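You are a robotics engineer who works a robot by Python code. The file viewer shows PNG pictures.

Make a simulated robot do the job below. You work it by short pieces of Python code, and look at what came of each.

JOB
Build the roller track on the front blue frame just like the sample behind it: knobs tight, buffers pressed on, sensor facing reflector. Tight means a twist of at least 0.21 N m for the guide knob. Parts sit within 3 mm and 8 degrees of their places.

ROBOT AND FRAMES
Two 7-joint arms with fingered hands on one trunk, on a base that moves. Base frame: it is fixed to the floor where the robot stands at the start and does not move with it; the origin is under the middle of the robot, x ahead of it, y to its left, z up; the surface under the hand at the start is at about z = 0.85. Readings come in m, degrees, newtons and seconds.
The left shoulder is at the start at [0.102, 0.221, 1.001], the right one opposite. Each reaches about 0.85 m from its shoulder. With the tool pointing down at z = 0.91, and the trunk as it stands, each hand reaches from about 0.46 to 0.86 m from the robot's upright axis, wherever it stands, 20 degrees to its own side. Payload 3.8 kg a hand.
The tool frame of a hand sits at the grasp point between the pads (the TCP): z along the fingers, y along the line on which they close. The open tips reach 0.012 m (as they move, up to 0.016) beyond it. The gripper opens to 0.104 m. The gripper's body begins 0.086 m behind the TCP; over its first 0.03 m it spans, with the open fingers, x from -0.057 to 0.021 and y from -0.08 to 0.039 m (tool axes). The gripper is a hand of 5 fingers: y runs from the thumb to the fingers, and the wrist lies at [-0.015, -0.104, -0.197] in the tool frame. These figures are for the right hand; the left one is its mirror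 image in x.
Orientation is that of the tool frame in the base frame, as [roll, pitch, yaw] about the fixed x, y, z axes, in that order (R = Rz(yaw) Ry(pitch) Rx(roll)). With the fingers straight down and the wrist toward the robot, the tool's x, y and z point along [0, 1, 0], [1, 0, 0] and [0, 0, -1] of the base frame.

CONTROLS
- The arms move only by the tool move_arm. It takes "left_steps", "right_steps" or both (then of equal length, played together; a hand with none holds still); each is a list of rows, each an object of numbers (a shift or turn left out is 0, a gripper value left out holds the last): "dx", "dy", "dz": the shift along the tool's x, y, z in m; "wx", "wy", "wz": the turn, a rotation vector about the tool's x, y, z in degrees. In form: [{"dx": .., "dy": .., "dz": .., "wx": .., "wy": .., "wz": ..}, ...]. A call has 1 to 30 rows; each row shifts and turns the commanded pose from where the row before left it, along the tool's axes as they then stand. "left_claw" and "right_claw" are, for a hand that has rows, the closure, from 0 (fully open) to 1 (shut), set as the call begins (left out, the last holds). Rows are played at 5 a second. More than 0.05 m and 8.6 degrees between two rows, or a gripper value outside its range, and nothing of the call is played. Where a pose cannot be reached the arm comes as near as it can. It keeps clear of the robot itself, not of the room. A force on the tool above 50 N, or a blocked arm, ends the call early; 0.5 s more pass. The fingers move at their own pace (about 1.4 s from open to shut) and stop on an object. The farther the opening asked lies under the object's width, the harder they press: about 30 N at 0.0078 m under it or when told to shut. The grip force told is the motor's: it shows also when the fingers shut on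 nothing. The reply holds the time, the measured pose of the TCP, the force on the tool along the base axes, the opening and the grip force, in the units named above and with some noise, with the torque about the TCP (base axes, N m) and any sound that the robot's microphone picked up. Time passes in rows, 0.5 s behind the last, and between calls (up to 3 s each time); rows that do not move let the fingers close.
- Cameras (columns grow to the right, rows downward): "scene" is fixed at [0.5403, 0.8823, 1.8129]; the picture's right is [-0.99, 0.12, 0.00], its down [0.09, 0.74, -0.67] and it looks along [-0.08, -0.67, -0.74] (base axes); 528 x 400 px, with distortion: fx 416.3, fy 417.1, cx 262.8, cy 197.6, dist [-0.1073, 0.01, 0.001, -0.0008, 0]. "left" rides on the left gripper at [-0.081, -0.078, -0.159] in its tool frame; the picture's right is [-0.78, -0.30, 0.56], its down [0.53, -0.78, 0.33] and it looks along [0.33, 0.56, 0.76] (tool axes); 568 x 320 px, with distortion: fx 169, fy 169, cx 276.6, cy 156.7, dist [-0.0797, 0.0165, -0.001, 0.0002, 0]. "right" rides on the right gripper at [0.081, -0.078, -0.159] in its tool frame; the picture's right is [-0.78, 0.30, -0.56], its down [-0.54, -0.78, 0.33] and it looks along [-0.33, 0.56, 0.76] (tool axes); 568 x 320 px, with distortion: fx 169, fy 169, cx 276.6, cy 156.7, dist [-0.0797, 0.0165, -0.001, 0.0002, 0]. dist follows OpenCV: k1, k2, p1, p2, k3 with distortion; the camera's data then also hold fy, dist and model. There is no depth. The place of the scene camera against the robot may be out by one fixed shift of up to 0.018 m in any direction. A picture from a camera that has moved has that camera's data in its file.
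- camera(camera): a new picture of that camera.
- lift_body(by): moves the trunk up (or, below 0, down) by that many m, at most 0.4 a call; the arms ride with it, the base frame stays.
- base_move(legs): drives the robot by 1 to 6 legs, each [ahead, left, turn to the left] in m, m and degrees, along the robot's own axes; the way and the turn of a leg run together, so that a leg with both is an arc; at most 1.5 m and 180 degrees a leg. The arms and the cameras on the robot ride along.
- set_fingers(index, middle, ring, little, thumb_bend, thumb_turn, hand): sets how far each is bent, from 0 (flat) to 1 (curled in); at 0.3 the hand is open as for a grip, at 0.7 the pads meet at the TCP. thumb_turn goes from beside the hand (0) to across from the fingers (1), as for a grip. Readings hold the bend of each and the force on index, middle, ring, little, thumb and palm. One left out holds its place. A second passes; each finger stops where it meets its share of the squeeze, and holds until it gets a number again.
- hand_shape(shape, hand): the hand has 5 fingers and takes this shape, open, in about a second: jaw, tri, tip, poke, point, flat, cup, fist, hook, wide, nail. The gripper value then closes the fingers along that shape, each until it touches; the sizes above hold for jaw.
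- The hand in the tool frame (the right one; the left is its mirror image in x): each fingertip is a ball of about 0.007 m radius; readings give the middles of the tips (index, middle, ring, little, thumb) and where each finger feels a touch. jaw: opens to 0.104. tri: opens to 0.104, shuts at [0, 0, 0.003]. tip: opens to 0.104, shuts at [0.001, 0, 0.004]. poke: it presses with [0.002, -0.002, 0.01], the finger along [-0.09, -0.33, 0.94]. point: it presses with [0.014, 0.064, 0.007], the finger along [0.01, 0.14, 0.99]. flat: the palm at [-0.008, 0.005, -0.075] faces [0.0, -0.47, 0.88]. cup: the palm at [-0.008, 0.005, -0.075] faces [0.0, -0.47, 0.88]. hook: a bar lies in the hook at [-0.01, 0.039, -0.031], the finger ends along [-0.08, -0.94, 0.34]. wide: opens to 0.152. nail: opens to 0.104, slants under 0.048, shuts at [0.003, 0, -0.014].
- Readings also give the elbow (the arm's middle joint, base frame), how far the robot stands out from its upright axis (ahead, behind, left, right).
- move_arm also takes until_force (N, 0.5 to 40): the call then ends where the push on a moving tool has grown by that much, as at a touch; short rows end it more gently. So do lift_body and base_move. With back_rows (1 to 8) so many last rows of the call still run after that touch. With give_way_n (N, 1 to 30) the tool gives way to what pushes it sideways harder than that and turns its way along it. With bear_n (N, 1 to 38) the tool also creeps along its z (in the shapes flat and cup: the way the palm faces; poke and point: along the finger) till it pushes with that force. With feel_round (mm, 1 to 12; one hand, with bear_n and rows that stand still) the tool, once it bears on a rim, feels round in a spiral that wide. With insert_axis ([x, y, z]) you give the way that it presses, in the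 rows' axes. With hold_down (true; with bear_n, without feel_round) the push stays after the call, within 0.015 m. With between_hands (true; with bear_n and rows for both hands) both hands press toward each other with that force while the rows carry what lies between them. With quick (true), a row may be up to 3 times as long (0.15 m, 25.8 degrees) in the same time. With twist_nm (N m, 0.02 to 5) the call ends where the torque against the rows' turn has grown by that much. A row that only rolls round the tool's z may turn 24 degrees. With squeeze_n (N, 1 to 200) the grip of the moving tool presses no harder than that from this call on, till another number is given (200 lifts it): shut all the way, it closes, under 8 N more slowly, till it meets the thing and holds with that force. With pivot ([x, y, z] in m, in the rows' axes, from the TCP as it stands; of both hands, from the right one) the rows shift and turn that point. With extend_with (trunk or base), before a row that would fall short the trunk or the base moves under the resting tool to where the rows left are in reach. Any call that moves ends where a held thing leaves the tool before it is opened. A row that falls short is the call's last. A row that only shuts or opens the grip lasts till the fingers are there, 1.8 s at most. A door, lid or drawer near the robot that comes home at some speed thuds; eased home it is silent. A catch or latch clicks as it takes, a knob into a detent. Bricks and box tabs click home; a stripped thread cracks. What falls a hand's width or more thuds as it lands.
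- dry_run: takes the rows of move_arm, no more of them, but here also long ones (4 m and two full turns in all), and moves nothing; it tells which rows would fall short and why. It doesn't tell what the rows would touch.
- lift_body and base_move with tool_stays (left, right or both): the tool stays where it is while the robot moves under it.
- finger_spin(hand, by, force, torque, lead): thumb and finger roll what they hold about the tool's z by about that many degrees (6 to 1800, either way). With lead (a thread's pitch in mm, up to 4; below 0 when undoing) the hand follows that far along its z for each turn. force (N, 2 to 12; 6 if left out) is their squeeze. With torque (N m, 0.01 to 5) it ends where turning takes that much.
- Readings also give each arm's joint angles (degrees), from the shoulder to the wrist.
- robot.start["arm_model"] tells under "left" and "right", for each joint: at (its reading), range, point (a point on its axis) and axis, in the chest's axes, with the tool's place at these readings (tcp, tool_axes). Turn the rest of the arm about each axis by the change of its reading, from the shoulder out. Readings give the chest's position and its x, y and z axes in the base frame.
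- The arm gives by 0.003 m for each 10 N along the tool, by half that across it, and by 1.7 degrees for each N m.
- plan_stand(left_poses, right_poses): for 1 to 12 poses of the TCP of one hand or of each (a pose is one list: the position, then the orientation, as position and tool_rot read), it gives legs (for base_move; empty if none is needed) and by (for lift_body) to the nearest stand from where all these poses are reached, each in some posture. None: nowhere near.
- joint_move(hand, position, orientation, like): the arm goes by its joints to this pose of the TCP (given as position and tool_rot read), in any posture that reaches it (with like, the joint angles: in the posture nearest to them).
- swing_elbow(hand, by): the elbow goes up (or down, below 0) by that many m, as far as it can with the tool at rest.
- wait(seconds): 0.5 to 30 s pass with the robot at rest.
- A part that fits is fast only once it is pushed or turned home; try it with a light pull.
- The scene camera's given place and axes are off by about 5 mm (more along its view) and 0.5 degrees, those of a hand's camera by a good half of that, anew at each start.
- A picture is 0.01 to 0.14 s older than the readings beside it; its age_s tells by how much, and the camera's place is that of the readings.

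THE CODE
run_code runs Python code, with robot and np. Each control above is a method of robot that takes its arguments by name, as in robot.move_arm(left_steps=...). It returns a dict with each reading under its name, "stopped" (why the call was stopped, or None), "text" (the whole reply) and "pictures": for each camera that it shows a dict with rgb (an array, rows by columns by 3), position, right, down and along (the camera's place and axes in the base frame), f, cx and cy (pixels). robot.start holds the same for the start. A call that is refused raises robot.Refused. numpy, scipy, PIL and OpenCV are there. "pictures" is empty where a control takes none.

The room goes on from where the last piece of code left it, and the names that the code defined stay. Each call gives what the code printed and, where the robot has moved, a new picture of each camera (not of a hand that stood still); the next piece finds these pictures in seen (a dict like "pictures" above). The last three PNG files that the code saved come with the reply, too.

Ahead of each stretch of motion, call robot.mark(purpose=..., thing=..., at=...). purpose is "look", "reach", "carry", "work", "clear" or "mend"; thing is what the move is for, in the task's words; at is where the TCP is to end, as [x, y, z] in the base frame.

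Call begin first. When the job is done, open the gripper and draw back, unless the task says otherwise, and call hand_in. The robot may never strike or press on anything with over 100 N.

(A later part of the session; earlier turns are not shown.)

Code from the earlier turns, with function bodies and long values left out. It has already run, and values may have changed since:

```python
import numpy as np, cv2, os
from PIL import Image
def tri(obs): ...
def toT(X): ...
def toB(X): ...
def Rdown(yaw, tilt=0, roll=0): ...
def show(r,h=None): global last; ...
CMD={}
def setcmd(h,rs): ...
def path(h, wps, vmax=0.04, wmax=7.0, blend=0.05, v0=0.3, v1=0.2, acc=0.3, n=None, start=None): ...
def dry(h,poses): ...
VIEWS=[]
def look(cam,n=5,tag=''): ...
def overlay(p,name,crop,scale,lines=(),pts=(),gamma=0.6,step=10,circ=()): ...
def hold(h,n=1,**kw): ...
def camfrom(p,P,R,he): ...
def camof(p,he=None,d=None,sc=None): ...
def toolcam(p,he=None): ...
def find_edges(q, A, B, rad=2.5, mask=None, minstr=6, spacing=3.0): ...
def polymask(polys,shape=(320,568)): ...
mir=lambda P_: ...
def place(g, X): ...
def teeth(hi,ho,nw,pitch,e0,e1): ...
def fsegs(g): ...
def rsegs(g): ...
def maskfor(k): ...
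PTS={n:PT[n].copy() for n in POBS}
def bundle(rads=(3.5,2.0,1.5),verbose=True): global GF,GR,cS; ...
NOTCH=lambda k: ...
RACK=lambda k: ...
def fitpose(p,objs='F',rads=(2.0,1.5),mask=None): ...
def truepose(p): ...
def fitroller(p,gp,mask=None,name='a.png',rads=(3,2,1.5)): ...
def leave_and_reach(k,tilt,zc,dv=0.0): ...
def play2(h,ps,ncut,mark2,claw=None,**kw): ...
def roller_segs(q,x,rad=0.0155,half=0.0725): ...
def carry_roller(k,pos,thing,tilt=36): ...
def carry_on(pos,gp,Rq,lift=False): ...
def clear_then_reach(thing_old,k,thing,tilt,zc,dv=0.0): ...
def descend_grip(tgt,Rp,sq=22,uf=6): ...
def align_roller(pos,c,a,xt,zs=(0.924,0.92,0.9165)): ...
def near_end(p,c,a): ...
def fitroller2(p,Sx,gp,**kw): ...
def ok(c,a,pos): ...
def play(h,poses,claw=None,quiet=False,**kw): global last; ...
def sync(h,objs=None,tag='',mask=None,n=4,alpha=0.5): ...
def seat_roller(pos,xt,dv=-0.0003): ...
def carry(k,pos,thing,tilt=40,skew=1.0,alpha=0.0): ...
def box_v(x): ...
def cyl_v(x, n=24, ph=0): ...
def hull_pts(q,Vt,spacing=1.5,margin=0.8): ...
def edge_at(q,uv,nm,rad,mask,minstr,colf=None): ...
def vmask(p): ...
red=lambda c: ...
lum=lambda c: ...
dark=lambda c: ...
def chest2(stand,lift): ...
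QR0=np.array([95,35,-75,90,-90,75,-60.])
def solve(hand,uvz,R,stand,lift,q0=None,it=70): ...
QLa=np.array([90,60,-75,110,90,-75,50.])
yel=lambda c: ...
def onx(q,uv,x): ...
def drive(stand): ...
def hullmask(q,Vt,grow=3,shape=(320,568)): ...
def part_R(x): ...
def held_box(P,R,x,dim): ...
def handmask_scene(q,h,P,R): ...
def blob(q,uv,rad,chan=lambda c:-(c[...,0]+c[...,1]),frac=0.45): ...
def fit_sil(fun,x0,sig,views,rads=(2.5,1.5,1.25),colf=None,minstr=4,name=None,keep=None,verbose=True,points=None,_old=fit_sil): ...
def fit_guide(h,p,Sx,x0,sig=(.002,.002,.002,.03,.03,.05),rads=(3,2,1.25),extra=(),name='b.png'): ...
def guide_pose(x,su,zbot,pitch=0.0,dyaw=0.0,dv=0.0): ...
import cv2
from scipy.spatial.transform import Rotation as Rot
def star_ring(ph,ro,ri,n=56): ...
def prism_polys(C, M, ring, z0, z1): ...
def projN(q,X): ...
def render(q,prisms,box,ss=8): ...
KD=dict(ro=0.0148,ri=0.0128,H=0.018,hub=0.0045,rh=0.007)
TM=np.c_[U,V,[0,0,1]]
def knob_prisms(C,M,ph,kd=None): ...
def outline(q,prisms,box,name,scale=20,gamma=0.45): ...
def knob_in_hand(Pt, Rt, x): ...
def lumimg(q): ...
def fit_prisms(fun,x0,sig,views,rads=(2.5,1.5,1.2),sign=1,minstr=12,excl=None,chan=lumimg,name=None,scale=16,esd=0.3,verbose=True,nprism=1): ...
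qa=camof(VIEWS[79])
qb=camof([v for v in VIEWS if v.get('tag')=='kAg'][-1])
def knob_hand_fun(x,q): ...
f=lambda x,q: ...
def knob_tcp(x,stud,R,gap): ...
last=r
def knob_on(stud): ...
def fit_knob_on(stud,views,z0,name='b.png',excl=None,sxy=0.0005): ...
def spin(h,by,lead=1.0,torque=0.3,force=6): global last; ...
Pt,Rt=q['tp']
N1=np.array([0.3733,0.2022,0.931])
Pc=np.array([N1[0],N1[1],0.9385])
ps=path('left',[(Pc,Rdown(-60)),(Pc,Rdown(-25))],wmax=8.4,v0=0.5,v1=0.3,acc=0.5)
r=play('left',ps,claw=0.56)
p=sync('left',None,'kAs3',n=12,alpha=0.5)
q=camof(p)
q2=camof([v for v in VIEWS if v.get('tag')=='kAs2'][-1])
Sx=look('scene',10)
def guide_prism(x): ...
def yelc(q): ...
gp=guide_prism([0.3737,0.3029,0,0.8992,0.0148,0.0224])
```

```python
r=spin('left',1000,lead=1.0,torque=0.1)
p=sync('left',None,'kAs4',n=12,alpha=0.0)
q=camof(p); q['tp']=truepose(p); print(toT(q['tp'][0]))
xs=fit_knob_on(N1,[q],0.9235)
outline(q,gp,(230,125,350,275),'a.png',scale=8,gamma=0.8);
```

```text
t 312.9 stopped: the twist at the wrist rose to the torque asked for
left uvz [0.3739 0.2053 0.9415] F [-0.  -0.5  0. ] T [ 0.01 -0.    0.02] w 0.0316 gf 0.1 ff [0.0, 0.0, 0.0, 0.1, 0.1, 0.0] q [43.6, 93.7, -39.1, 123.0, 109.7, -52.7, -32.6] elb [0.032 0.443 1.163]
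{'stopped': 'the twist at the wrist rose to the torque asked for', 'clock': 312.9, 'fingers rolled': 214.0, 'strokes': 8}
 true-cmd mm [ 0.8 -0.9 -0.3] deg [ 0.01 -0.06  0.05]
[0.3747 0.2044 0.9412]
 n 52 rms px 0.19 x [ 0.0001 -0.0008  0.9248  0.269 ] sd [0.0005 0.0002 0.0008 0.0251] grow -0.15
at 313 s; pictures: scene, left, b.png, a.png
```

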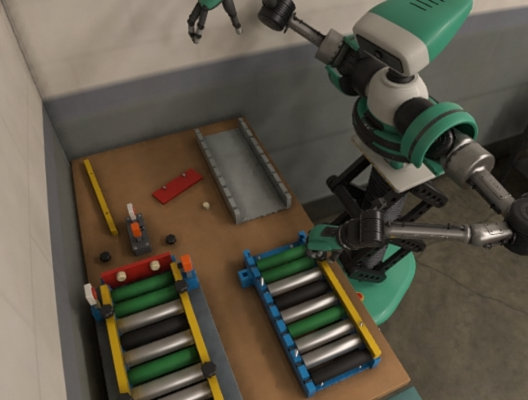

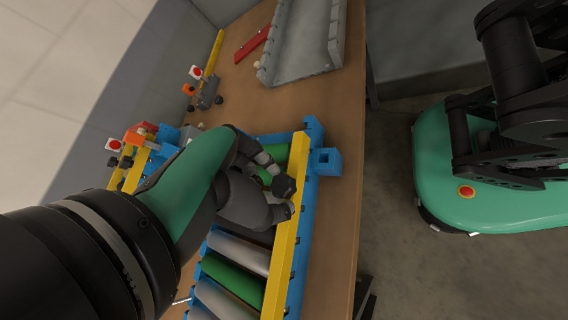

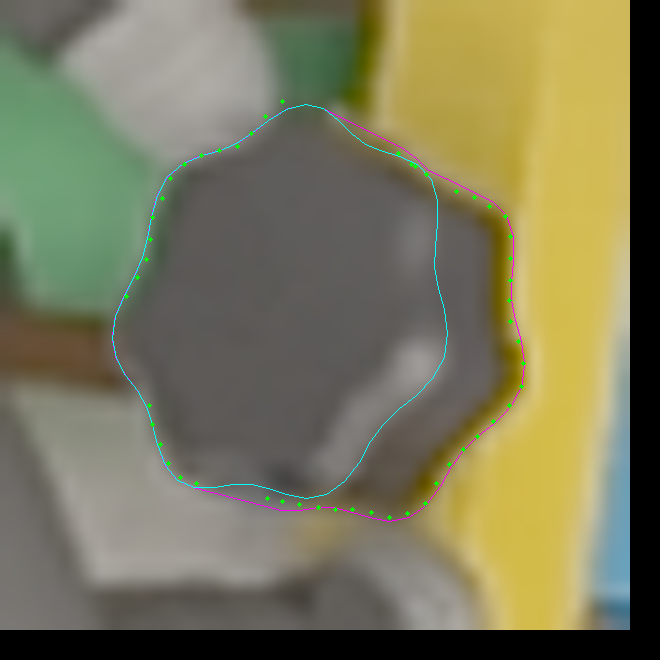

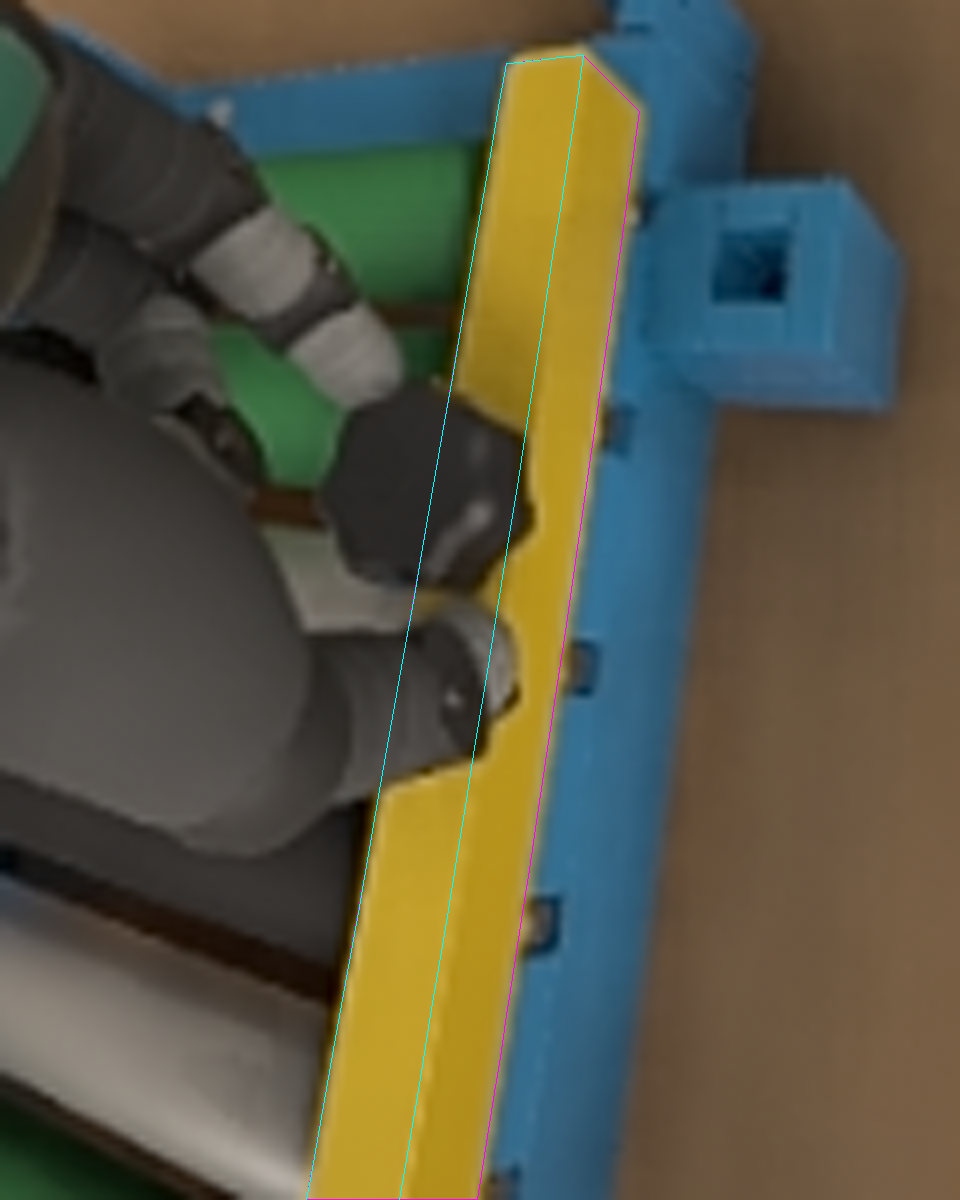

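```python
byTag=lambda t:[v for v in VIEWS if v.get('tag')==t][-1]
qs=[camof(byTag(t)) for t in ['kAg','kAl','kA','g1down']]
overlay(qs[0],'a.png',(60,20,170,190),7,gamma=0.6,step=10)
overlay(qs[2],'b.png',(70,50,180,200),7,gamma=0.6,step=10)
print(PTS if len(str(PTS))<2500 else list(PTS.keys()))
```

```text
{'knobA': array([0.4559, 0.1233, 0.8672]), 'knobB': array([0.7066, 0.136 , 0.8675]), 'knobC': array([0.8901, 0.1745, 0.867 ]), 'knobD': array([0.8319, 0.2497, 0.8678]), 'buf1': array([0.6006, 0.0147, 0.8628]), 'buf2': array([0.7449, 0.2292, 0.863 ]), 'g1a': array([0.6148, 0.2045, 0.8714]), 'g1b': array([0.5587, 0.3964, 0.8717]), 'g2a': array([ 0.9787, -0.1673,  0.8707]), 'g2b': array([0.903 , 0.0192, 0.8734]), 'p1': array([ 0.7756, -0.0594,  0.8554]), 'p2': array([ 0.7343, -0.0118,  0.8563]), 'p3': array([ 0.6069, -0.1128,  0.857 ]), 'p4': array([ 0.6448, -0.1596,  0.8595]), 'pin1': array([ 0.7309, -0.0728,  0.8672]), 'pin2': array([ 0.6688, -0.1232,  0.8667]), 'sockF': array([0.5071, 0.2961, 0.8903]), 'sockN': array([0.2948, 0.2381, 0.8912]), 's1': array([0.4615, 0.2308, 0.8639]), 's2': array([0.4591, 0.2396, 0.863 ]), 's3': array([0.3658, 0.2033, 0.8631]), 's4': array([0.3637, 0.2127, 0.8634]), 's5': array([0.3655, 0.5804, 0.8616]), 's6': array([0.3635, 0.5901, 0.8623]), 's7': array([0.2686, 0.5545, 0.8628]), 's8': array([0.2672, 0.5635, 0.8634]), 'h2': array([0.7992, 0.0479, 0.8793]), 'h3': array([0.8025, 0.1673, 0.8809]), 'h4': array([0.7702, 0.1576, 0.8806]), 'refl': array([0.803 , 0.0704, 0.9291]), 'lens': array([0.7757, 0.1362, 0.9267]), 'srefl': array([0.8459, 0.3884, 1.0238]), 'stF1top': array([0.467 , 0.3374, 0.9307]), 'stF1bot': array([0.4665, 0.3394, 0.8972]), 'stF2top': array([0.4139, 0.5313, 0.9291]), 'stF2bot': array([0.4141, 0.5331, 0.898 ])}
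at 313 s; pictures: a.png, b.png
```

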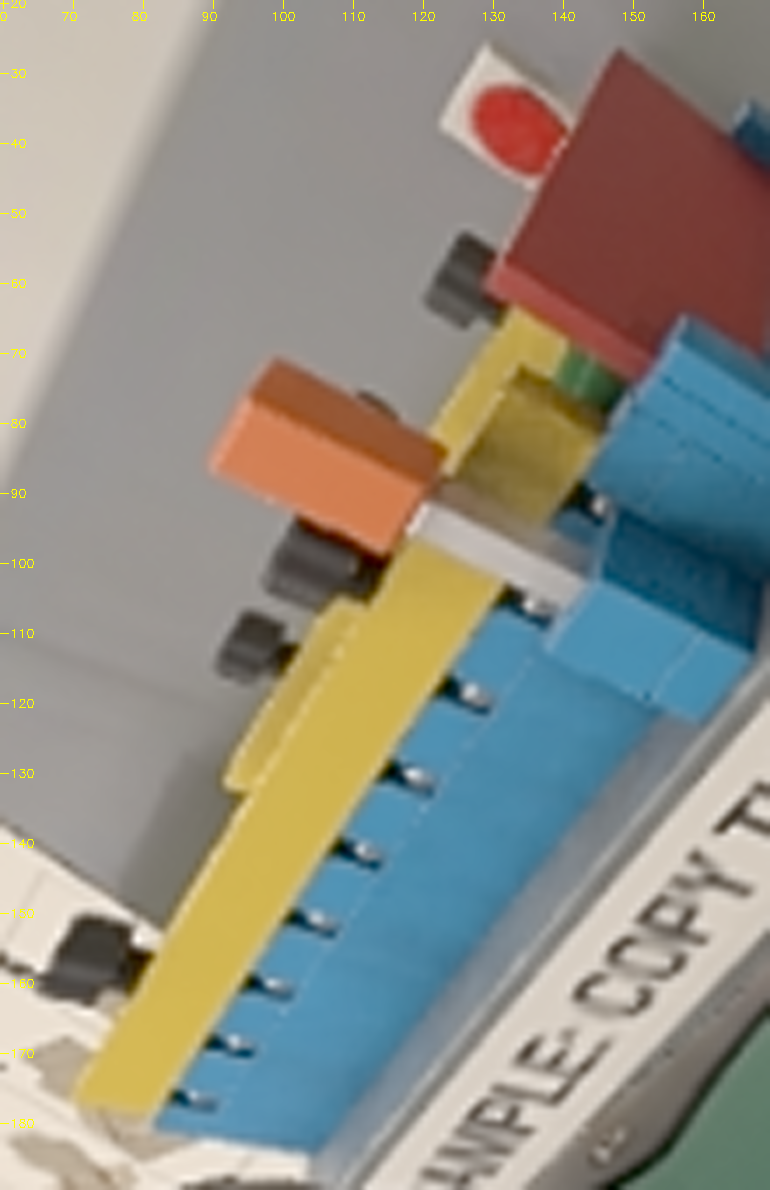

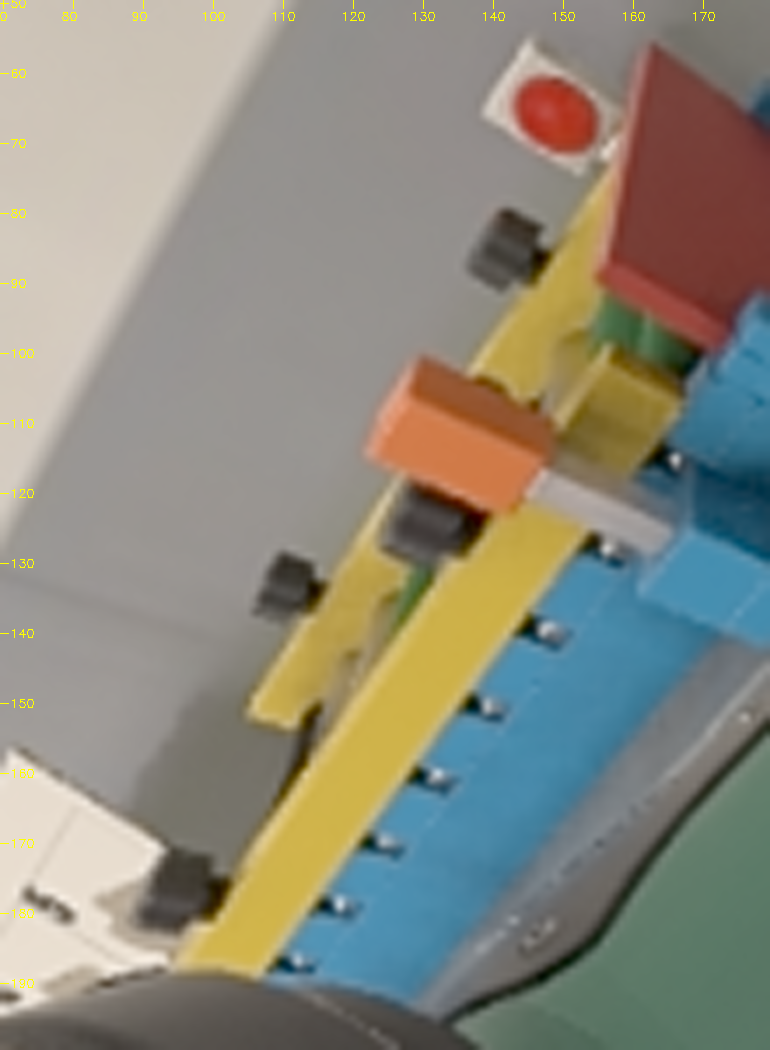

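```python
qa_,qb_,qc_,qd_=qs
k_n2=toT(tri([(qa_,(73,156.5)),(qc_,(94.5,176.5)),(qd_,(157,68.5))])[0]) if isinstance(tri([(qa_,(73,156.5)),(qc_,(94.5,176.5))]),tuple) else toT(tri([(qa_,(73,156.5)),(qc_,(94.5,176.5)),(qd_,(157,68.5))]))
print(k_n2)
def T3(obs):
    o=tri(obs); return toT(o[0] if isinstance(o,tuple) else o)
k_f2=T3([(qa_,(95.3,112)),(qc_,(110,133.3)),(qd_,(159.7,45.5))]); print(k_f2)
su=k_n2[0]; sv=k_n2[1]-0.1
def gfun(x,q): return guide_prism([x[0],x[1],x[2],x[3],0.0148,0.0224])
for nm,qq in zip('abcd',qs):
    pass
xgN=fit_prisms(gfun,[su,sv,0,0.9797],[0.004,0.004,0.01,0.003],qs,sign=-1,chan=yelc,minstr=10,name='a.png',rads=(2.5,1.5))
for kk,nm in [(k_n2,'b.png'),(k_f2,'c.png')]:
    xx=fit_prisms(knob_on([kk[0],kk[1],0]),[0,0,1.004,0.2],[0.003,0.003,0.004,0.3],qs,name=nm)
```

```text
[0.7361 0.402  1.0136]
[0.9014 0.4018 1.0146]
 n 283 rms px 0.49 x [0.7464 0.3097 0.0018 0.9769] sd [0.0013 0.0011 0.0041 0.0002] grow -0.01
 n 155 rms px 0.55 x [ 0.0005  0.0016  1.0047 -0.163 ] sd [0.0009 0.0007 0.0001 0.0964] grow 0.24
 n 164 rms px 0.47 x [-0.0001  0.0006  1.0039 -0.3088] sd [0.0012 0.0008 0.0002 0.108 ] grow 0.34
at 313 s; pictures: none, as the robot has not moved
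```

View /tmp/b.png

```text
The path /tmp/b.png does not exist. Please provide a valid path.
```

```python
import os; print(os.getcwd())
def side_view(q,kk,name,half=0.035,res=0.0001,gamma=0.6):
    # rectify onto the vertical plane through knob centre, facing the camera
    C=toB(kk); d=C-np.array(q['position']); d[2]=0; d/=np.linalg.norm(d); e=np.array([d[1],-d[0],0])
    s=np.arange(-half,half,res); zz=np.arange(half,-half-0.02,-res)
    X=C+s[None,:,None]*e+zz[:,None,None]*np.array([0,0,1.])
    uv=projN(q,X.reshape(-1,3)).reshape(len(zz),len(s),2).astype(np.float32)
    im=cv2.remap(q['f32'].astype(np.float32),uv[...,0],uv[...,1],cv2.INTER_CUBIC)
    im=(np.clip(im/255,0,1)**gamma*255).astype(np.uint8)
    for z in np.arange(np.ceil((kk[2]-half-0.02)/0.005)*0.005,kk[2]+half,0.005):
        y=int((kk[2]+half-z)/res); cv2.line(im,(0,y),(25,y),(0,0,0),1); cv2.putText(im,'%.3f'%z,(28,y+4),0,0.45,(0,0,0),1); cv2.line(im,(im.shape[1]//2-3,y),(im.shape[1]//2+3,y),(255,0,255),1)
    if name: Image.fromarray(im).save(name)
    return im
Image.fromarray(np.hstack([side_view(qa_,k_n2,None),side_view(qb_,k_n2,None)])).save('s1.png')
Image.fromarray(np.hstack([side_view(qa_,k_f2,None),side_view(qd_,k_n2,None)])).save('s2.png')
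print(toT(np.array(qa_['position'])),toT(np.array(qd_['position'])))
```

```text
/workdir/runs/start0
[ 0.3951 -0.0803  1.0222] [0.2892 0.235  1.0796]
at 313 s; pictures: s1.png, s2.png
```

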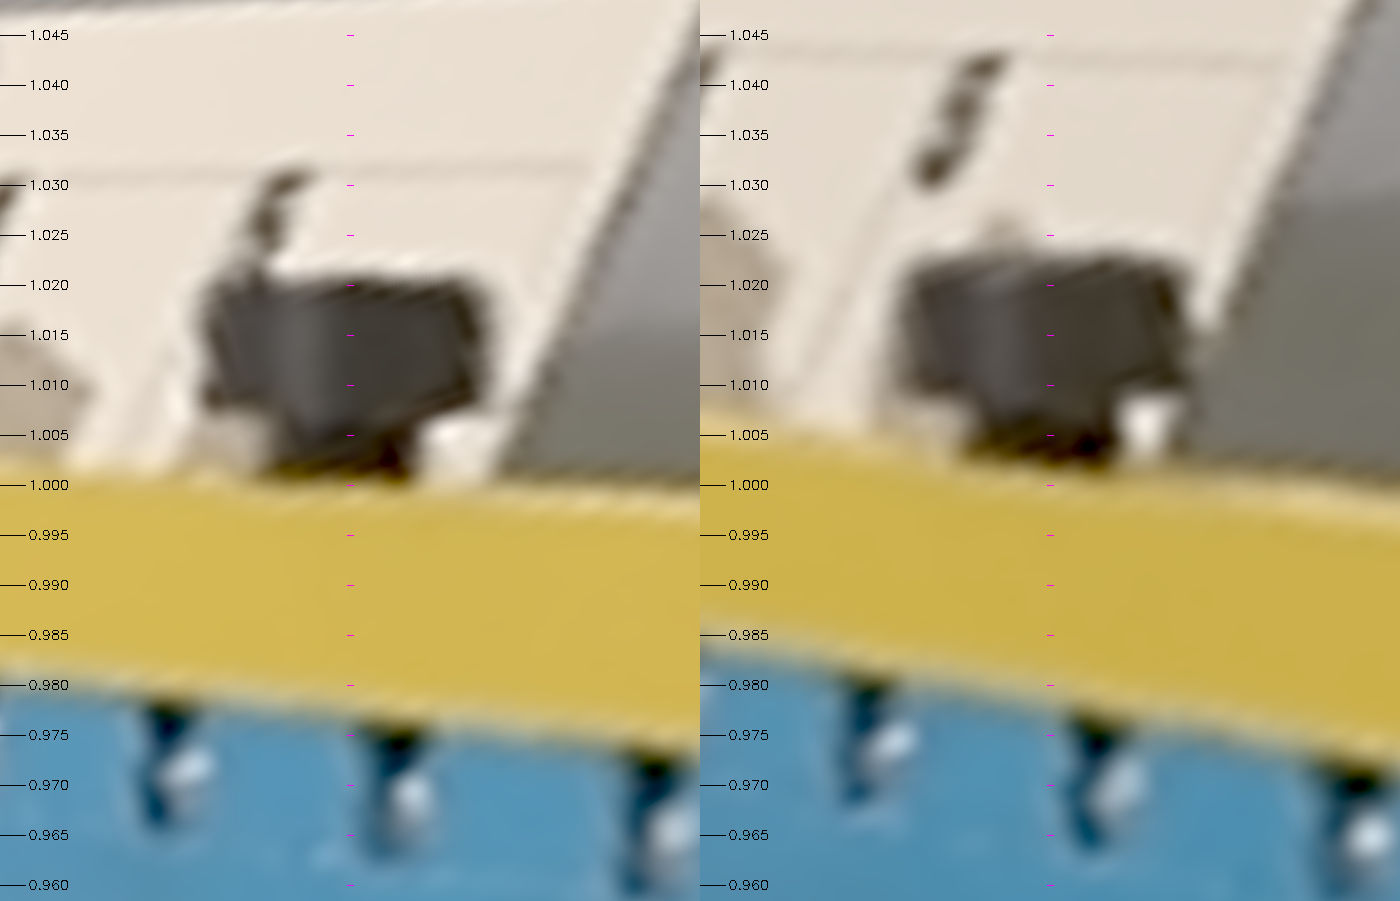

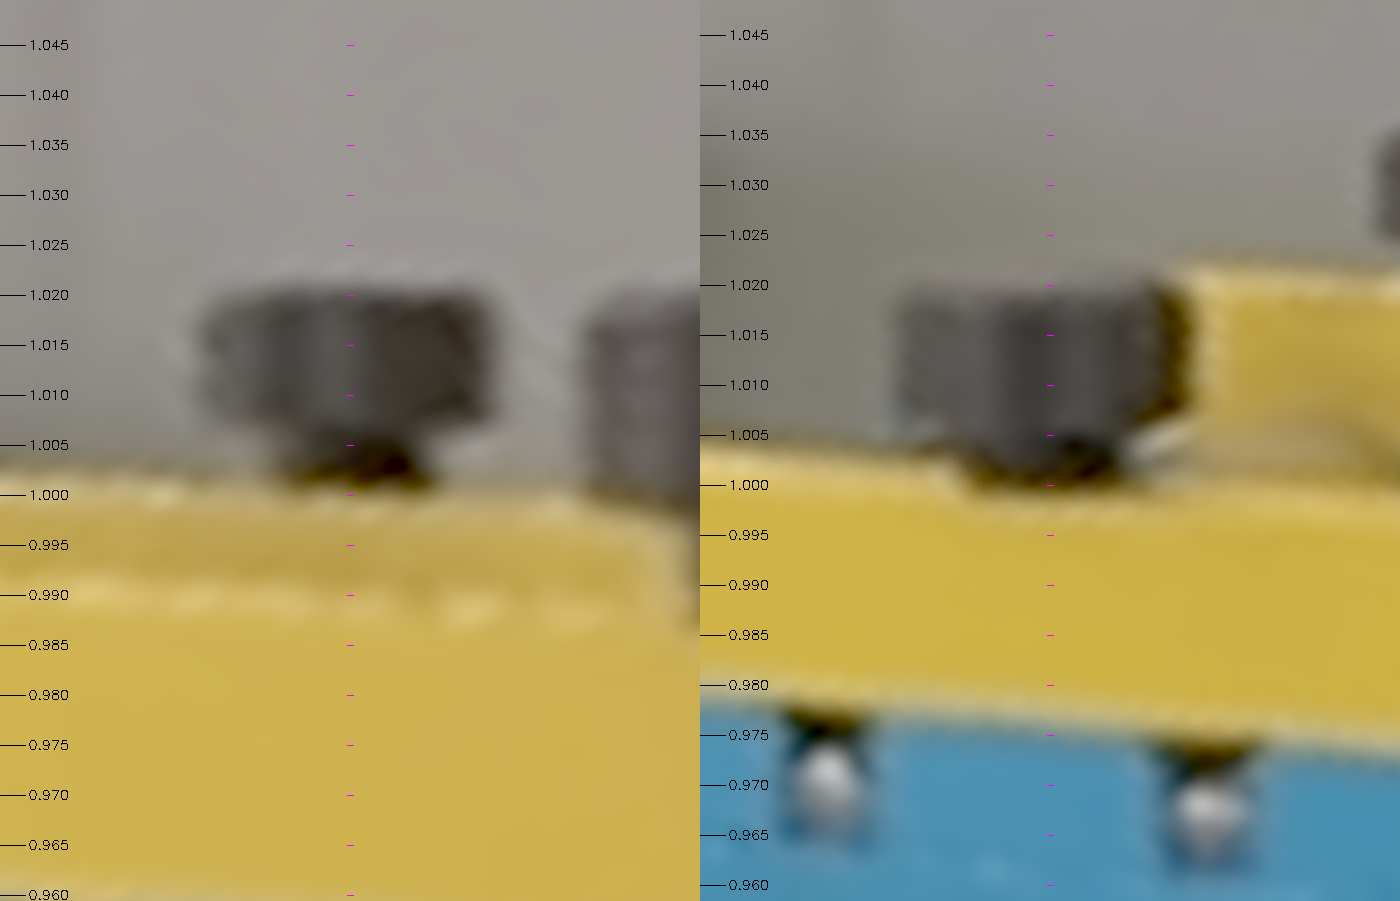

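```python
f=lambda x,q: knob_prisms(toB(np.array([x[0],x[1],0.8495])),TM,x[2],dict(ro=x[3],ri=x[4],H=x[5],hub=x[6],rh=0.007))
xd=fit_prisms(f,[0.472,-0.001,0.05,0.015,0.013,0.0192,0.007],[0.002,0.002,0.1,0.001,0.001,0.0003,0.0003],[qa,qb])
KD.update(ro=xd[3],ri=xd[4],H=xd[5],hub=xd[6])
xs=fit_knob_on(N1,[q],0.922)
xs=fit_knob_on(N1,[q,q2,camof(byTag('kAs3'))],0.922,sxy=0.002)
ax=np.array([N1[0]+xs[0],N1[1]+xs[1]]); print(ax)
Pt,Rt=q['tp']; yaw=np.degrees(np.arctan2(toT(Rt[:,1])[1],toT(Rt[:,1])[0])); print(yaw)
```

```text
n 85 rms px 0.29 x [ 0.4727 -0.0006  0.0678  0.0152  0.0135  0.0185  0.007 ] sd [0.0002 0.0002 0.0237 0.0003 0.0003 0.0006 0.0003] grow 0.06
 n 51 rms px 0.18 x [-0.0001 -0.0007  0.9225  0.2673] sd [0.0005 0.0002 0.0007 0.0266] grow 0.0
 n 131 rms px 0.48 x [ 0.0001 -0.0006  0.9232  0.2814] sd [0.0002 0.0001 0.0002 0.0206] grow 0.05
[0.3734 0.2016]
-56.35246115909788
at 313 s; pictures: b.png
```

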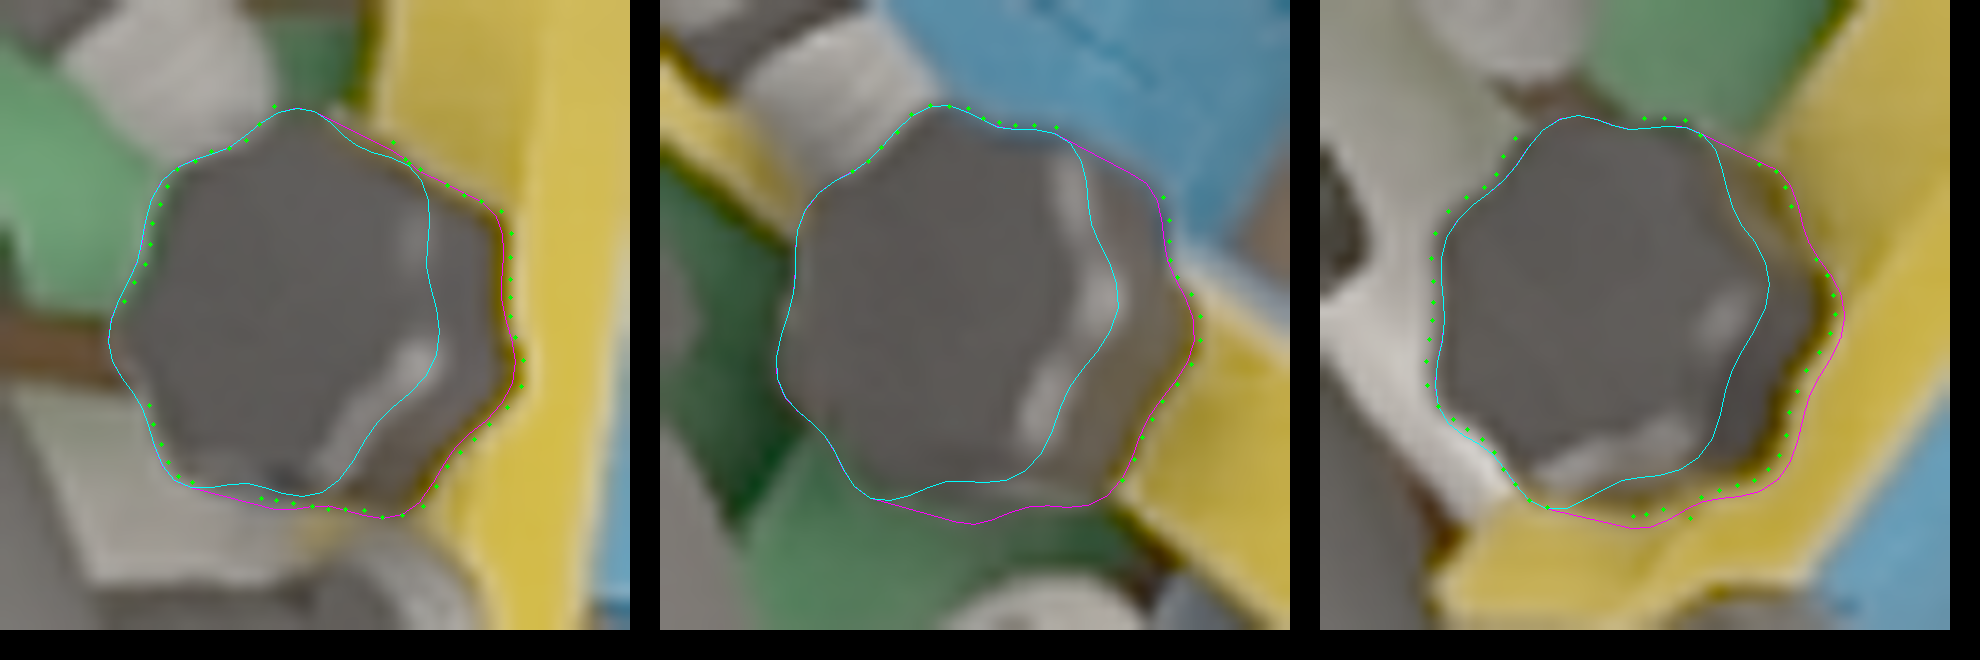

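```python
Pt,Rt=q['tp']; CMD['left']=(Pt.copy(),Rt.copy())
Pc=np.array([ax[0],ax[1],0.938])
ps=path('left',[(Pc,Rdown(-45))],wmax=6,n=3)
r=play('left',ps,claw=0.62)
r=hold('left',1,claw=1.0,squeeze_n=25)
def twist(h,deg,step,nm,**kw):
    global last
    n=int(round(deg/step)); rows=[dict(wz=step) for _ in range(n)]
    r=robot.move_arm(**{h+'_steps':rows},twist_nm=nm,**kw); last=r
    show(r,h); print(r[h+'_tool_rot'],r.get(h+'_touch'),r.get('sound')); setcmd(h,[r]); return r
print(r['left_tool_rot'])
r=twist('left',45,3,0.30)
```

```text
t 314.2 stopped: None
left uvz [0.3726 0.202  0.9388] F [0.4 0.3 0.8] T [ 0.    0.   -0.02] w 0.0369 gf 0.1 ff [0.0, 0.0, 0.1, 0.1, 0.0, 0.0] q [42.3, 97.5, -39.5, 128.1, 101.1, -46.2, -15.4] elb [0.022 0.439 1.178]
 rows 5 err mm [-0.8  0.4  0.8] deg [-0.07  0.07  0.1 ]
t 315.5 stopped: None
left uvz [0.3712 0.2005 0.9377] F [-1.7 -2.8 -0.4] T [ 0.02  0.09 -0.03] w 0.0208 gf 24.9 ff [24.0, 0.1, 0.0, 0.0, 22.6, 0.0] q [42.2, 97.4, -39.6, 128.2, 101.0, -46.3, -15.3] elb [0.021 0.438 1.177]
 rows 1 err mm [-2.2 -1.2 -0.3] deg [-0.    0.14  0.1 ]
left_mean force: [-0.81, -0.83, 0.03] |left_touch: [[0.0006, 0.0149, 0.0035], -, -, -, [-0.0003, -0.0145, 0.0029]] |right_mean force: [0.07, -0.03, -0.22]
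[-179.9, 0.1, 60.4]
t 318.4 stopped: stopped in row 8 (left hand): the torque grew by the amount asked; the commanded pose is now the measured one
left uvz [0.3709 0.2021 0.9362] F [-3.9 -0.8  0.8] T [0.04 0.05 0.32] w 0.0205 gf 25.0 ff [21.9, 0.0, 0.1, 0.0, 28.4, 0.0] q [43.3, 90.0, -38.1, 120.1, 111.9, -58.3, -41.3] elb [0.046 0.441 1.15 ]
[-179.5, 0.1, 40.7] [[-0.0018, 0.0149, 0.0028], None, None, None, [-0.0022, -0.0136, 0.0028]] None
at 318 s; pictures: scene, left
```

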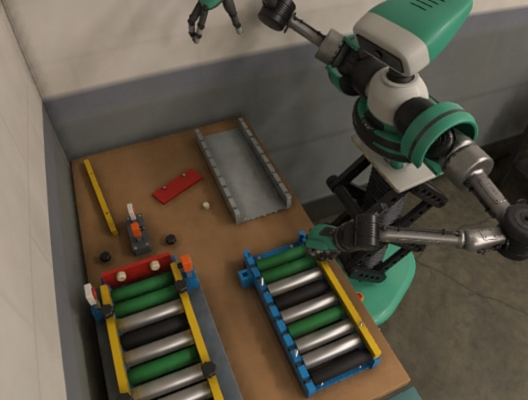

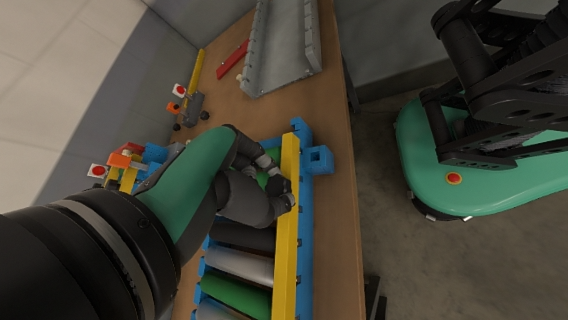

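```python
import time
print(last['left_joint angles'], last['right_joint angles'])
QLn=np.array(last['left_joint angles']); QRn=np.array(last['right_joint angles'])
TASK={
 'L knobB':('left',(0.7174,-0.0553,0.865),[-40,-20,0]),
 'L N2':('left',(0.3737,0.4029,0.94),[-60,-30,0]),
 'L plate':('left',(0.44,0.103,0.93),[-90]),
 'R B1':('right',(0.5835,-0.1456,0.86),[-20,0,20]),
 'R B2':('right',(0.7805,0.024,0.86),[0,20]),
 'R pin':('right',(0.6858,-0.2631,0.87),[-40,-20,0]),
 'R pin2':('right',(0.6126,-0.2953,0.87),[-40,-20,0]),
 'R plate':('right',(0.657,-0.259,0.86),[-66.5]),
 'R G2':('right',(0.8895,-0.3197,0.87),[7]),
 'R G2p':('right',(0.5397,0.3029,0.92),[0]),
 'R C':('right',(0.9046,-0.0666,0.865),[0,20]),
 'R D':('right',(0.8683,0.0213,0.865),[0,20]),
 'R F1':('right',(0.5397,0.2029,0.94),[0,20,40]),
 'R F2':('right',(0.5397,0.4029,0.94),[0,20,40]),
 'R refl':('right',(0.80,-0.144,0.93),[0,-90]),
 'R sockF':('right',(0.5673,0.1518,0.94),[0,-90]),
}
def table(st,lift,names=None):
    for k,(h,uvz,yaws) in TASK.items():
        if names and k not in names: continue
        out=[]
        for y in yaws:
            qq,m,el=solve(h,uvz,Rdown(y),st,lift,QLa if h=='left' else QR0)
            out.append('%d: m%.0f q%s e%s'%(y,m,qq.astype(int).tolist(),el.tolist()))
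        print(k,' | '.join(out))
t=time.time(); table((0.07,-0.015,13),0.02); print(time.time()-t)
```

```text
[43.3, 90.0, -38.1, 120.1, 111.9, -58.3, -41.3] [127.8, 39.5, -63.6, 80.3, -99.7, 110.5, -142.2]
L knobB -40: m19 q[102, -4, -74, 58, 73, -64, 8] e[0.41, 0.24, 1.01] | -20: m18 q[105, -4, -79, 62, 62, -68, 36] e[0.41, 0.24, 1.02] | 0: m14 q[107, -9, -83, 60, 56, -76, 58] e[0.41, 0.21, 1.03]
L N2 -60: m27 q[100, 101, -64, 117, 130, -84, -52] e[0.02, 0.5, 1.04] | -30: m16 q[105, 110, -66, 128, 118, -72, -22] e[-0.02, 0.48, 1.04] | 0: m5 q[102, 115, -60, 139, 101, -68, 15] e[-0.04, 0.47, 1.05]
L plate -90: m23 q[95, 45, -58, 121, 111, -81, -26] e[0.29, 0.46, 0.99]
R B1 -20: m7 q[115, 71, -91, 137, -120, 98, -84] e[0.39, -0.44, 1.04] | 0: m5 q[104, 79, -80, 139, -120, 84, -107] e[0.36, -0.46, 1.02] | 20: m6 q[97, 86, -73, 138, -112, 70, -131] e[0.33, -0.48, 1.02]
R B2 0: m44 q[118, 30, -100, 80, -114, 71, -111] e[0.5, -0.27, 1.07] | 20: m37 q[116, 35, -96, 81, -108, 61, -135] e[0.49, -0.29, 1.06]
R pin -40: m19 q[113, 74, -89, 114, -123, 96, -91] e[0.38, -0.45, 1.03] | -20: m27 q[104, 81, -79, 117, -121, 84, -111] e[0.35, -0.47, 1.02] | 0: m28 q[98, 86, -73, 116, -113, 71, -134] e[0.32, -0.48, 1.02]
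R pin2 -40: m14 q[98, 90, -73, 130, -122, 98, -91] e[0.31, -0.49, 1.03] | -20: m12 q[90, 98, -65, 132, -117, 80, -110] e[0.27, -0.5, 1.04] | 0: m14 q[85, 104, -62, 130, -107, 64, -134] e[0.24, -0.5, 1.05]
R plate -66: m5 q[123, 68, -102, 113, -115, 110, -61] e[0.4, -0.43, 1.05]
R G2 7: m-8 q[117, 53, -100, 53, -90, 54, -172] e[0.45, -0.38, 1.05]
R G2p 0: m6 q[131, -17, -99, 66, -100, 89, -85] e[0.43, -0.04, 1.13]
R C 0: m28 q[113, 22, -97, 40, -104, 60, -144] e[0.5, -0.22, 1.05] | 20: m0 q[112, 24, -94, 37, -90, 55, -172] e[0.5, -0.24, 1.05]
R D 0: m39 q[115, 16, -99, 46, -107, 64, -131] e[0.5, -0.2, 1.06] | 20: m16 q[113, 20, -94, 47, -99, 57, -156] e[0.5, -0.22, 1.05]
R F1 0: m25 q[136, 3, -98, 93, -98, 90, -79] e[0.46, -0.14, 1.16] | 20: m33 q[132, 11, -94, 100, -103, 82, -96] e[0.48, -0.17, 1.14] | 40: m40 q[127, 17, -90, 102, -103, 73, -117] e[0.49, -0.2, 1.12]
R F2 0: m-72 q[127, -23, -93, 51, -106, 86, -86] e[0.42, -0.02, 1.11] | 20: m-40 q[119, -23, -81, 52, -120, 82, -108] e[0.43, -0.02, 1.08] | 40: m-20 q[128, -23, -95, 48, -95, 66, -128] e[0.42, -0.02, 1.11]
R refl 0: m40 q[120, 52, -91, 85, -110, 74, -132] e[0.45, -0.37, 1.07] | -90: m3 q[124, 15, -112, 37, -99, 112, -65] e[0.5, -0.19, 1.1]
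R sockF 0: m26 q[135, 14, -98, 101, -100, 90, -82] e[0.47, -0.19, 1.16] | -90: m0 q[143, -20, -128, 50, -47, 115, -26] e[0.41, -0.04, 1.16]
3.686077117919922
at 318 s; pictures: none, as the robot has not moved
```

```python
def evalB(st,lift,verbose=False):
    T={'B1':('right',(0.5835,-0.1456,0.86),[-20,0,20]),
       'B2':('right',(0.7805,0.024,0.86),[15]),
       'pin1':('right',(0.6858,-0.2631,0.87),[-40,-20]),
       'pin2':('right',(0.6126,-0.2953,0.87),[-40,-20]),
       'plate':('right',(0.62,-0.277,0.86),[-66.5]),
       'G2':('right',(0.8895,-0.3197,0.87),[0]),
       'G2p':('right',(0.5397,0.3029,0.92),[6.5]),
       'Lplate':('left',(0.475,0.103,0.93),[-90])}
    o={}
    for k,(h,uvz,yaws) in T.items():
        best=None
        for y in yaws:
            qq,m,el=solve(h,uvz,Rdown(y),st,lift,QLa if h=='left' else QR0)
            if best is None or m>best[0]: best=(round(m),y,float(el[1]))
        o[k]=best
    return o
t=time.time()
for st in [(0.07,-0.015,13),(0.07,0.0,20),(0.06,-0.015,22),(0.06,0.015,15),(0.05,0.0,28)]:
    for lift in [0.0,0.08]:
        print(st,lift,evalB(st,lift))
print(time.time()-t)
```

```text
(0.07, -0.015, 13) 0.0 {'B1': (6, -20, -0.44), 'B2': (43, 15, -0.29), 'pin1': (26, -20, -0.47), 'pin2': (13, -40, -0.49), 'plate': (0, -66.5, -0.45), 'G2': (6, 0, -0.37), 'G2p': (9, 6.5, -0.05), 'Lplate': (31, -90, 0.44)}
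(0.07, -0.015, 13) 0.08 {'B1': (12, -20, -0.44), 'B2': (44, 15, -0.27), 'pin1': (32, -20, -0.46), 'pin2': (18, -40, -0.48), 'plate': (11, -66.5, -0.45), 'G2': (-2, 0, -0.34), 'G2p': (7, 6.5, -0.05), 'Lplate': (34, -90, 0.44)}
(0.07, 0.0, 20) 0.0 {'B1': (1, 20, -0.46), 'B2': (44, 15, -0.29), 'pin1': (22, -20, -0.45), 'pin2': (10, -40, -0.46), 'plate': (0, -66.5, -0.44), 'G2': (4, 0, -0.37), 'G2p': (22, 6.5, -0.05), 'Lplate': (31, -90, 0.44)}
(0.07, 0.0, 20) 0.08 {'B1': (6, 20, -0.46), 'B2': (46, 15, -0.28), 'pin1': (28, -40, -0.44), 'pin2': (14, -40, -0.47), 'plate': (10, -66.5, -0.44), 'G2': (1, 0, -0.35), 'G2p': (20, 6.5, -0.05), 'Lplate': (36, -90, 0.43)}
(0.06, -0.015, 22) 0.0 {'B1': (2, 20, -0.47), 'B2': (44, 15, -0.29), 'pin1': (22, -20, -0.46), 'pin2': (10, -40, -0.46), 'plate': (5, -66.5, -0.44), 'G2': (5, 0, -0.37), 'G2p': (22, 6.5, -0.05), 'Lplate': (29, -90, 0.43)}
(0.06, -0.015, 22) 0.08 {'B1': (7, 20, -0.47), 'B2': (46, 15, -0.28), 'pin1': (28, -20, -0.46), 'pin2': (14, -40, -0.47), 'plate': (10, -66.5, -0.44), 'G2': (2, 0, -0.35), 'G2p': (20, 6.5, -0.05), 'Lplate': (35, -90, 0.41)}
(0.06, 0.015, 15) 0.0 {'B1': (6, 20, -0.46), 'B2': (40, 15, -0.28), 'pin1': (28, -20, -0.44), 'pin2': (15, -40, -0.46), 'plate': (0, -66.5, -0.43), 'G2': (-2, 0, -0.34), 'G2p': (18, 6.5, -0.05), 'Lplate': (32, -90, 0.45)}
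(0.06, 0.015, 15) 0.08 {'B1': (12, 20, -0.45), 'B2': (41, 15, -0.26), 'pin1': (34, -20, -0.44), 'pin2': (20, -40, -0.46), 'plate': (12, -66.5, -0.43), 'G2': (-11, 0, -0.32), 'G2p': (16, 6.5, -0.05), 'Lplate': (38, -90, 0.44)}
(0.05, 0.0, 28) 0.0 {'B1': (1, 20, -0.43), 'B2': (41, 15, -0.29), 'pin1': (24, -40, -0.42), 'pin2': (10, -20, -0.43), 'plate': (16, -66.5, -0.4), 'G2': (0, 0, -0.35), 'G2p': (24, 6.5, -0.05), 'Lplate': (29, -90, 0.42)}
(0.05, 0.0, 28) 0.08 {'B1': (6, 20, -0.44), 'B2': (44, 15, -0.28), 'pin1': (29, -40, -0.42), 'pin2': (14, -40, -0.44), 'plate': (16, -66.5, -0.43), 'G2': (-3, 0, -0.33), 'G2p': (31, 6.5, -0.05), 'Lplate': (34, -90, 0.4)}
11.974028587341309
at 318 s; pictures: none, as the robot has not moved
```

```python
def evalT(T,st,lift):
    o={}
    for k,(h,uvz,yaws) in T.items():
        o[k]=[(y,round(solve(h,uvz,Rdown(y),st,lift,QLa if h=='left' else QR0)[1])) for y in yaws]
    return o
TC={'B':('left',(0.7174,-0.0553,0.865),[-30]),'C':('left',(0.9046,-0.0666,0.865),[-30,-10]),'D':('left',(0.8683,0.0213,0.865),[-20]),
    'N2':('left',(0.3737,0.4029,0.94),[-20,-50]),'F1':('left',(0.5397,0.2029,0.94),[-30,-60]),'F2':('left',(0.5397,0.4029,0.94),[-10,-40]),
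    'refl':('left',(0.80,-0.144,0.93),[0]),'sockF':('left',(0.5673,0.1518,0.94),[0])}
for st in [(0.07,-0.01,-20),(0.065,-0.01,-28),(0.065,-0.04,-22)]:
    for lift in [0.02,0.1]:
        print(st,lift,evalT(TC,st,lift))
stB=(0.065,-0.008,21)
qq=QR0
for a in np.linspace(0,1,9):
    uvz=np.array([0.80,-0.074,1.0])*(1-a)+np.array([0.3471,0.1518,1.0])*a
    qq,m,el=solve('right',uvz,Rdown(-180*a,25*np.sin(np.pi*a)),stB,0.02,qq); print(round(a,2),qq,m,el)
print(solve('right',(0.3471,0.1518,0.94),Rdown(-180),stB,0.02,qq))
print({h:[j['range'] for j in robot.start['arm_model'][h]['joints']] if 'joints' in robot.start['arm_model'][h] else list(robot.start['arm_model'][h].keys()) for h in ['left','right']})
```

```text
(0.07, -0.01, -20) 0.02 {'B': [(-30, 40)], 'C': [(-30, 31), (-10, 37)], 'D': [(-20, 48)], 'N2': [(-20, -20), (-50, -5)], 'F1': [(-30, 4), (-60, 14)], 'F2': [(-10, 12), (-40, 18)], 'refl': [(0, 30)], 'sockF': [(0, 1)]}
(0.07, -0.01, -20) 0.1 {'B': [(-30, 50)], 'C': [(-30, -28), (-10, -20)], 'D': [(-20, 50)], 'N2': [(-20, -57), (-50, -32)], 'F1': [(-30, 4), (-60, 15)], 'F2': [(-10, 13), (-40, 19)], 'refl': [(0, 39)], 'sockF': [(0, 2)]}
(0.065, -0.01, -28) 0.02 {'B': [(-30, 34)], 'C': [(-30, 48), (-10, 46)], 'D': [(-20, 48)], 'N2': [(-20, -61), (-50, -50)], 'F1': [(-30, 3), (-60, 14)], 'F2': [(-10, 3), (-40, 9)], 'refl': [(0, 28)], 'sockF': [(0, -6)]}
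(0.065, -0.01, -28) 0.1 {'B': [(-30, 43)], 'C': [(-30, 17), (-10, 28)], 'D': [(-20, 59)], 'N2': [(-20, -88), (-50, -64)], 'F1': [(-30, 2), (-60, 13)], 'F2': [(-10, 1), (-40, 8)], 'refl': [(0, 37)], 'sockF': [(0, -7)]}
(0.065, -0.04, -22) 0.02 {'B': [(-30, 37)], 'C': [(-30, 39), (-10, 45)], 'D': [(-20, 48)], 'N2': [(-20, -22), (-50, -8)], 'F1': [(-30, 7), (-60, 18)], 'F2': [(-10, 10), (-40, 17)], 'refl': [(0, 30)], 'sockF': [(0, 1)]}
(0.065, -0.04, -22) 0.1 {'B': [(-30, 46)], 'C': [(-30, -16), (-10, -4)], 'D': [(-20, 53)], 'N2': [(-20, -56), (-50, -29)], 'F1': [(-30, 7), (-60, 18)], 'F2': [(-10, 11), (-40, 18)], 'refl': [(0, 39)], 'sockF': [(0, 2)]}
0.0 [ 128.   54.  -90.   83. -108.   84. -131.] 31.1 [ 0.48 -0.32  1.09]
0.12 [ 134.   47.  -97.   84. -100.   99. -104.] 15.8 [ 0.49 -0.29  1.12]
0.25 [ 139.   43. -102.   86.  -87.  107.  -76.] 7.7 [ 0.48 -0.27  1.14]
0.38 [ 142.   42. -103.   93.  -74.  110.  -44.] 4.8 [ 0.48 -0.27  1.15]
0.5 [ 143.   40. -100.  100.  -63.  110.  -10.] 4.8 [ 0.48 -0.26  1.16]
0.62 [143.  34. -97. 102. -53. 109.  23.] 5.9 [ 0.48 -0.23  1.17]
0.75 [141.  26. -94. 100. -43. 107.  54.] 7.7 [ 0.48 -0.19  1.17]
0.88 [136.  20. -89.  97. -35. 102.  82.] 13.1 [ 0.49 -0.16  1.16]
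1.0 [131.  20. -85. 100. -30.  88. 106.] 26.6 [ 0.5  -0.15  1.14]
(array([125.,  21., -88., 105., -36.,  83., 105.]), 31.6, array([ 0.51, -0.16,  1.11]))
{'left': ['at', 'range', 'point', 'axis', 'slides', 'tcp', 'tool_axes'], 'right': ['at', 'range', 'point', 'axis', 'slides', 'tcp', 'tool_axes']}
at 318 s; pictures: none, as the robot has not moved
```

```python
TB={'B':('left',(0.7174,-0.0553,0.865),[-40,-20]),'N2':('left',(0.3737,0.4029,0.94),[-20,-50]),'G2':('right',(0.8895,-0.3197,0.87),[0]),'G2p':('right',(0.5397,0.3029,0.92),[6.5]),'B1':('right',(0.5835,-0.1456,0.86),[-20,20]),'plate':('right',(0.62,-0.277,0.86),[-66.5])}
for st in [(0.065,-0.008,21),(0.07,-0.015,17),(0.07,-0.02,19)]:
    for lift in [0.0,0.04]:
        print(st,lift,evalT(TB,st,lift))
TC={'C':('left',(0.9046,-0.0666,0.865),[-30,-10]),'D':('left',(0.8683,0.0213,0.865),[-20]),
    'F1':('left',(0.5397,0.2029,0.94),[-30,-60]),'F2':('left',(0.5397,0.4029,0.94),[-10,-40]),
    'refl':('left',(0.80,-0.144,0.93),[0,-90]),'sockF':('left',(0.5673,0.1518,0.94),[0,-90])}
for st in [(0.07,-0.015,-15),(0.05,-0.04,-18),(0.07,-0.05,-12)]:
    print(st,evalT(TC,st,0.02))
print(robot.start['arm_model']['right']['range'])
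```

```text
(0.065, -0.008, 21) 0.0 {'B': [(-40, 0), (-20, 1)], 'N2': [(-20, 16), (-50, 27)], 'G2': [(0, 5)], 'G2p': [(6.5, 22)], 'B1': [(-20, 0), (20, 1)], 'plate': [(-66.5, 1)]}
(0.065, -0.008, 21) 0.04 {'B': [(-40, -4), (-20, 0)], 'N2': [(-20, 15), (-50, 27)], 'G2': [(0, 4)], 'G2p': [(6.5, 21)], 'B1': [(-20, 2), (20, 3)], 'plate': [(-66.5, 4)]}
(0.07, -0.015, 17) 0.0 {'B': [(-40, 12), (-20, 12)], 'N2': [(-20, 14), (-50, 25)], 'G2': [(0, 6)], 'G2p': [(6.5, 15)], 'B1': [(-20, 3), (20, 3)], 'plate': [(-66.5, 0)]}
(0.07, -0.015, 17) 0.04 {'B': [(-40, 10), (-20, 10)], 'N2': [(-20, 13), (-50, 25)], 'G2': [(0, 5)], 'G2p': [(6.5, 14)], 'B1': [(-20, 5), (20, 5)], 'plate': [(-66.5, 4)]}
(0.07, -0.02, 19) 0.0 {'B': [(-40, 9), (-20, 9)], 'N2': [(-20, 16), (-50, 27)], 'G2': [(0, 8)], 'G2p': [(6.5, 16)], 'B1': [(-20, 2), (20, 2)], 'plate': [(-66.5, 0)]}
(0.07, -0.02, 19) 0.04 {'B': [(-40, 7), (-20, 7)], 'N2': [(-20, 15), (-50, 27)], 'G2': [(0, 7)], 'G2p': [(6.5, 16)], 'B1': [(-20, 4), (20, 3)], 'plate': [(-66.5, 3)]}
(0.07, -0.015, -15) {'C': [(-30, -7), (-10, 12)], 'D': [(-20, 49)], 'F1': [(-30, 6), (-60, 17)], 'F2': [(-10, 19), (-40, 25)], 'refl': [(0, 32), (-90, -18)], 'sockF': [(0, 4), (-90, 30)]}
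(0.05, -0.04, -18) {'C': [(-30, -10), (-10, 14)], 'D': [(-20, 49)], 'F1': [(-30, 11), (-60, 22)], 'F2': [(-10, 18), (-40, 25)], 'refl': [(0, 32), (-90, -17)], 'sockF': [(0, 6), (-90, 31)]}
(0.07, -0.05, -12) {'C': [(-30, -11), (-10, 9)], 'D': [(-20, 49)], 'F1': [(-30, 10), (-60, 21)], 'F2': [(-10, 23), (-40, 30)], 'refl': [(0, 33), (-90, -19)], 'sockF': [(0, 6), (-90, 30)]}
[[-66.0, 170.0], [-23.0, 147.0], [-147.0, 147.0], [2.0, 144.0], [-164.0, 164.0], [-115.0, 115.0], [-172.0, 172.0]]
at 318 s; pictures: none, as the robot has not moved
```

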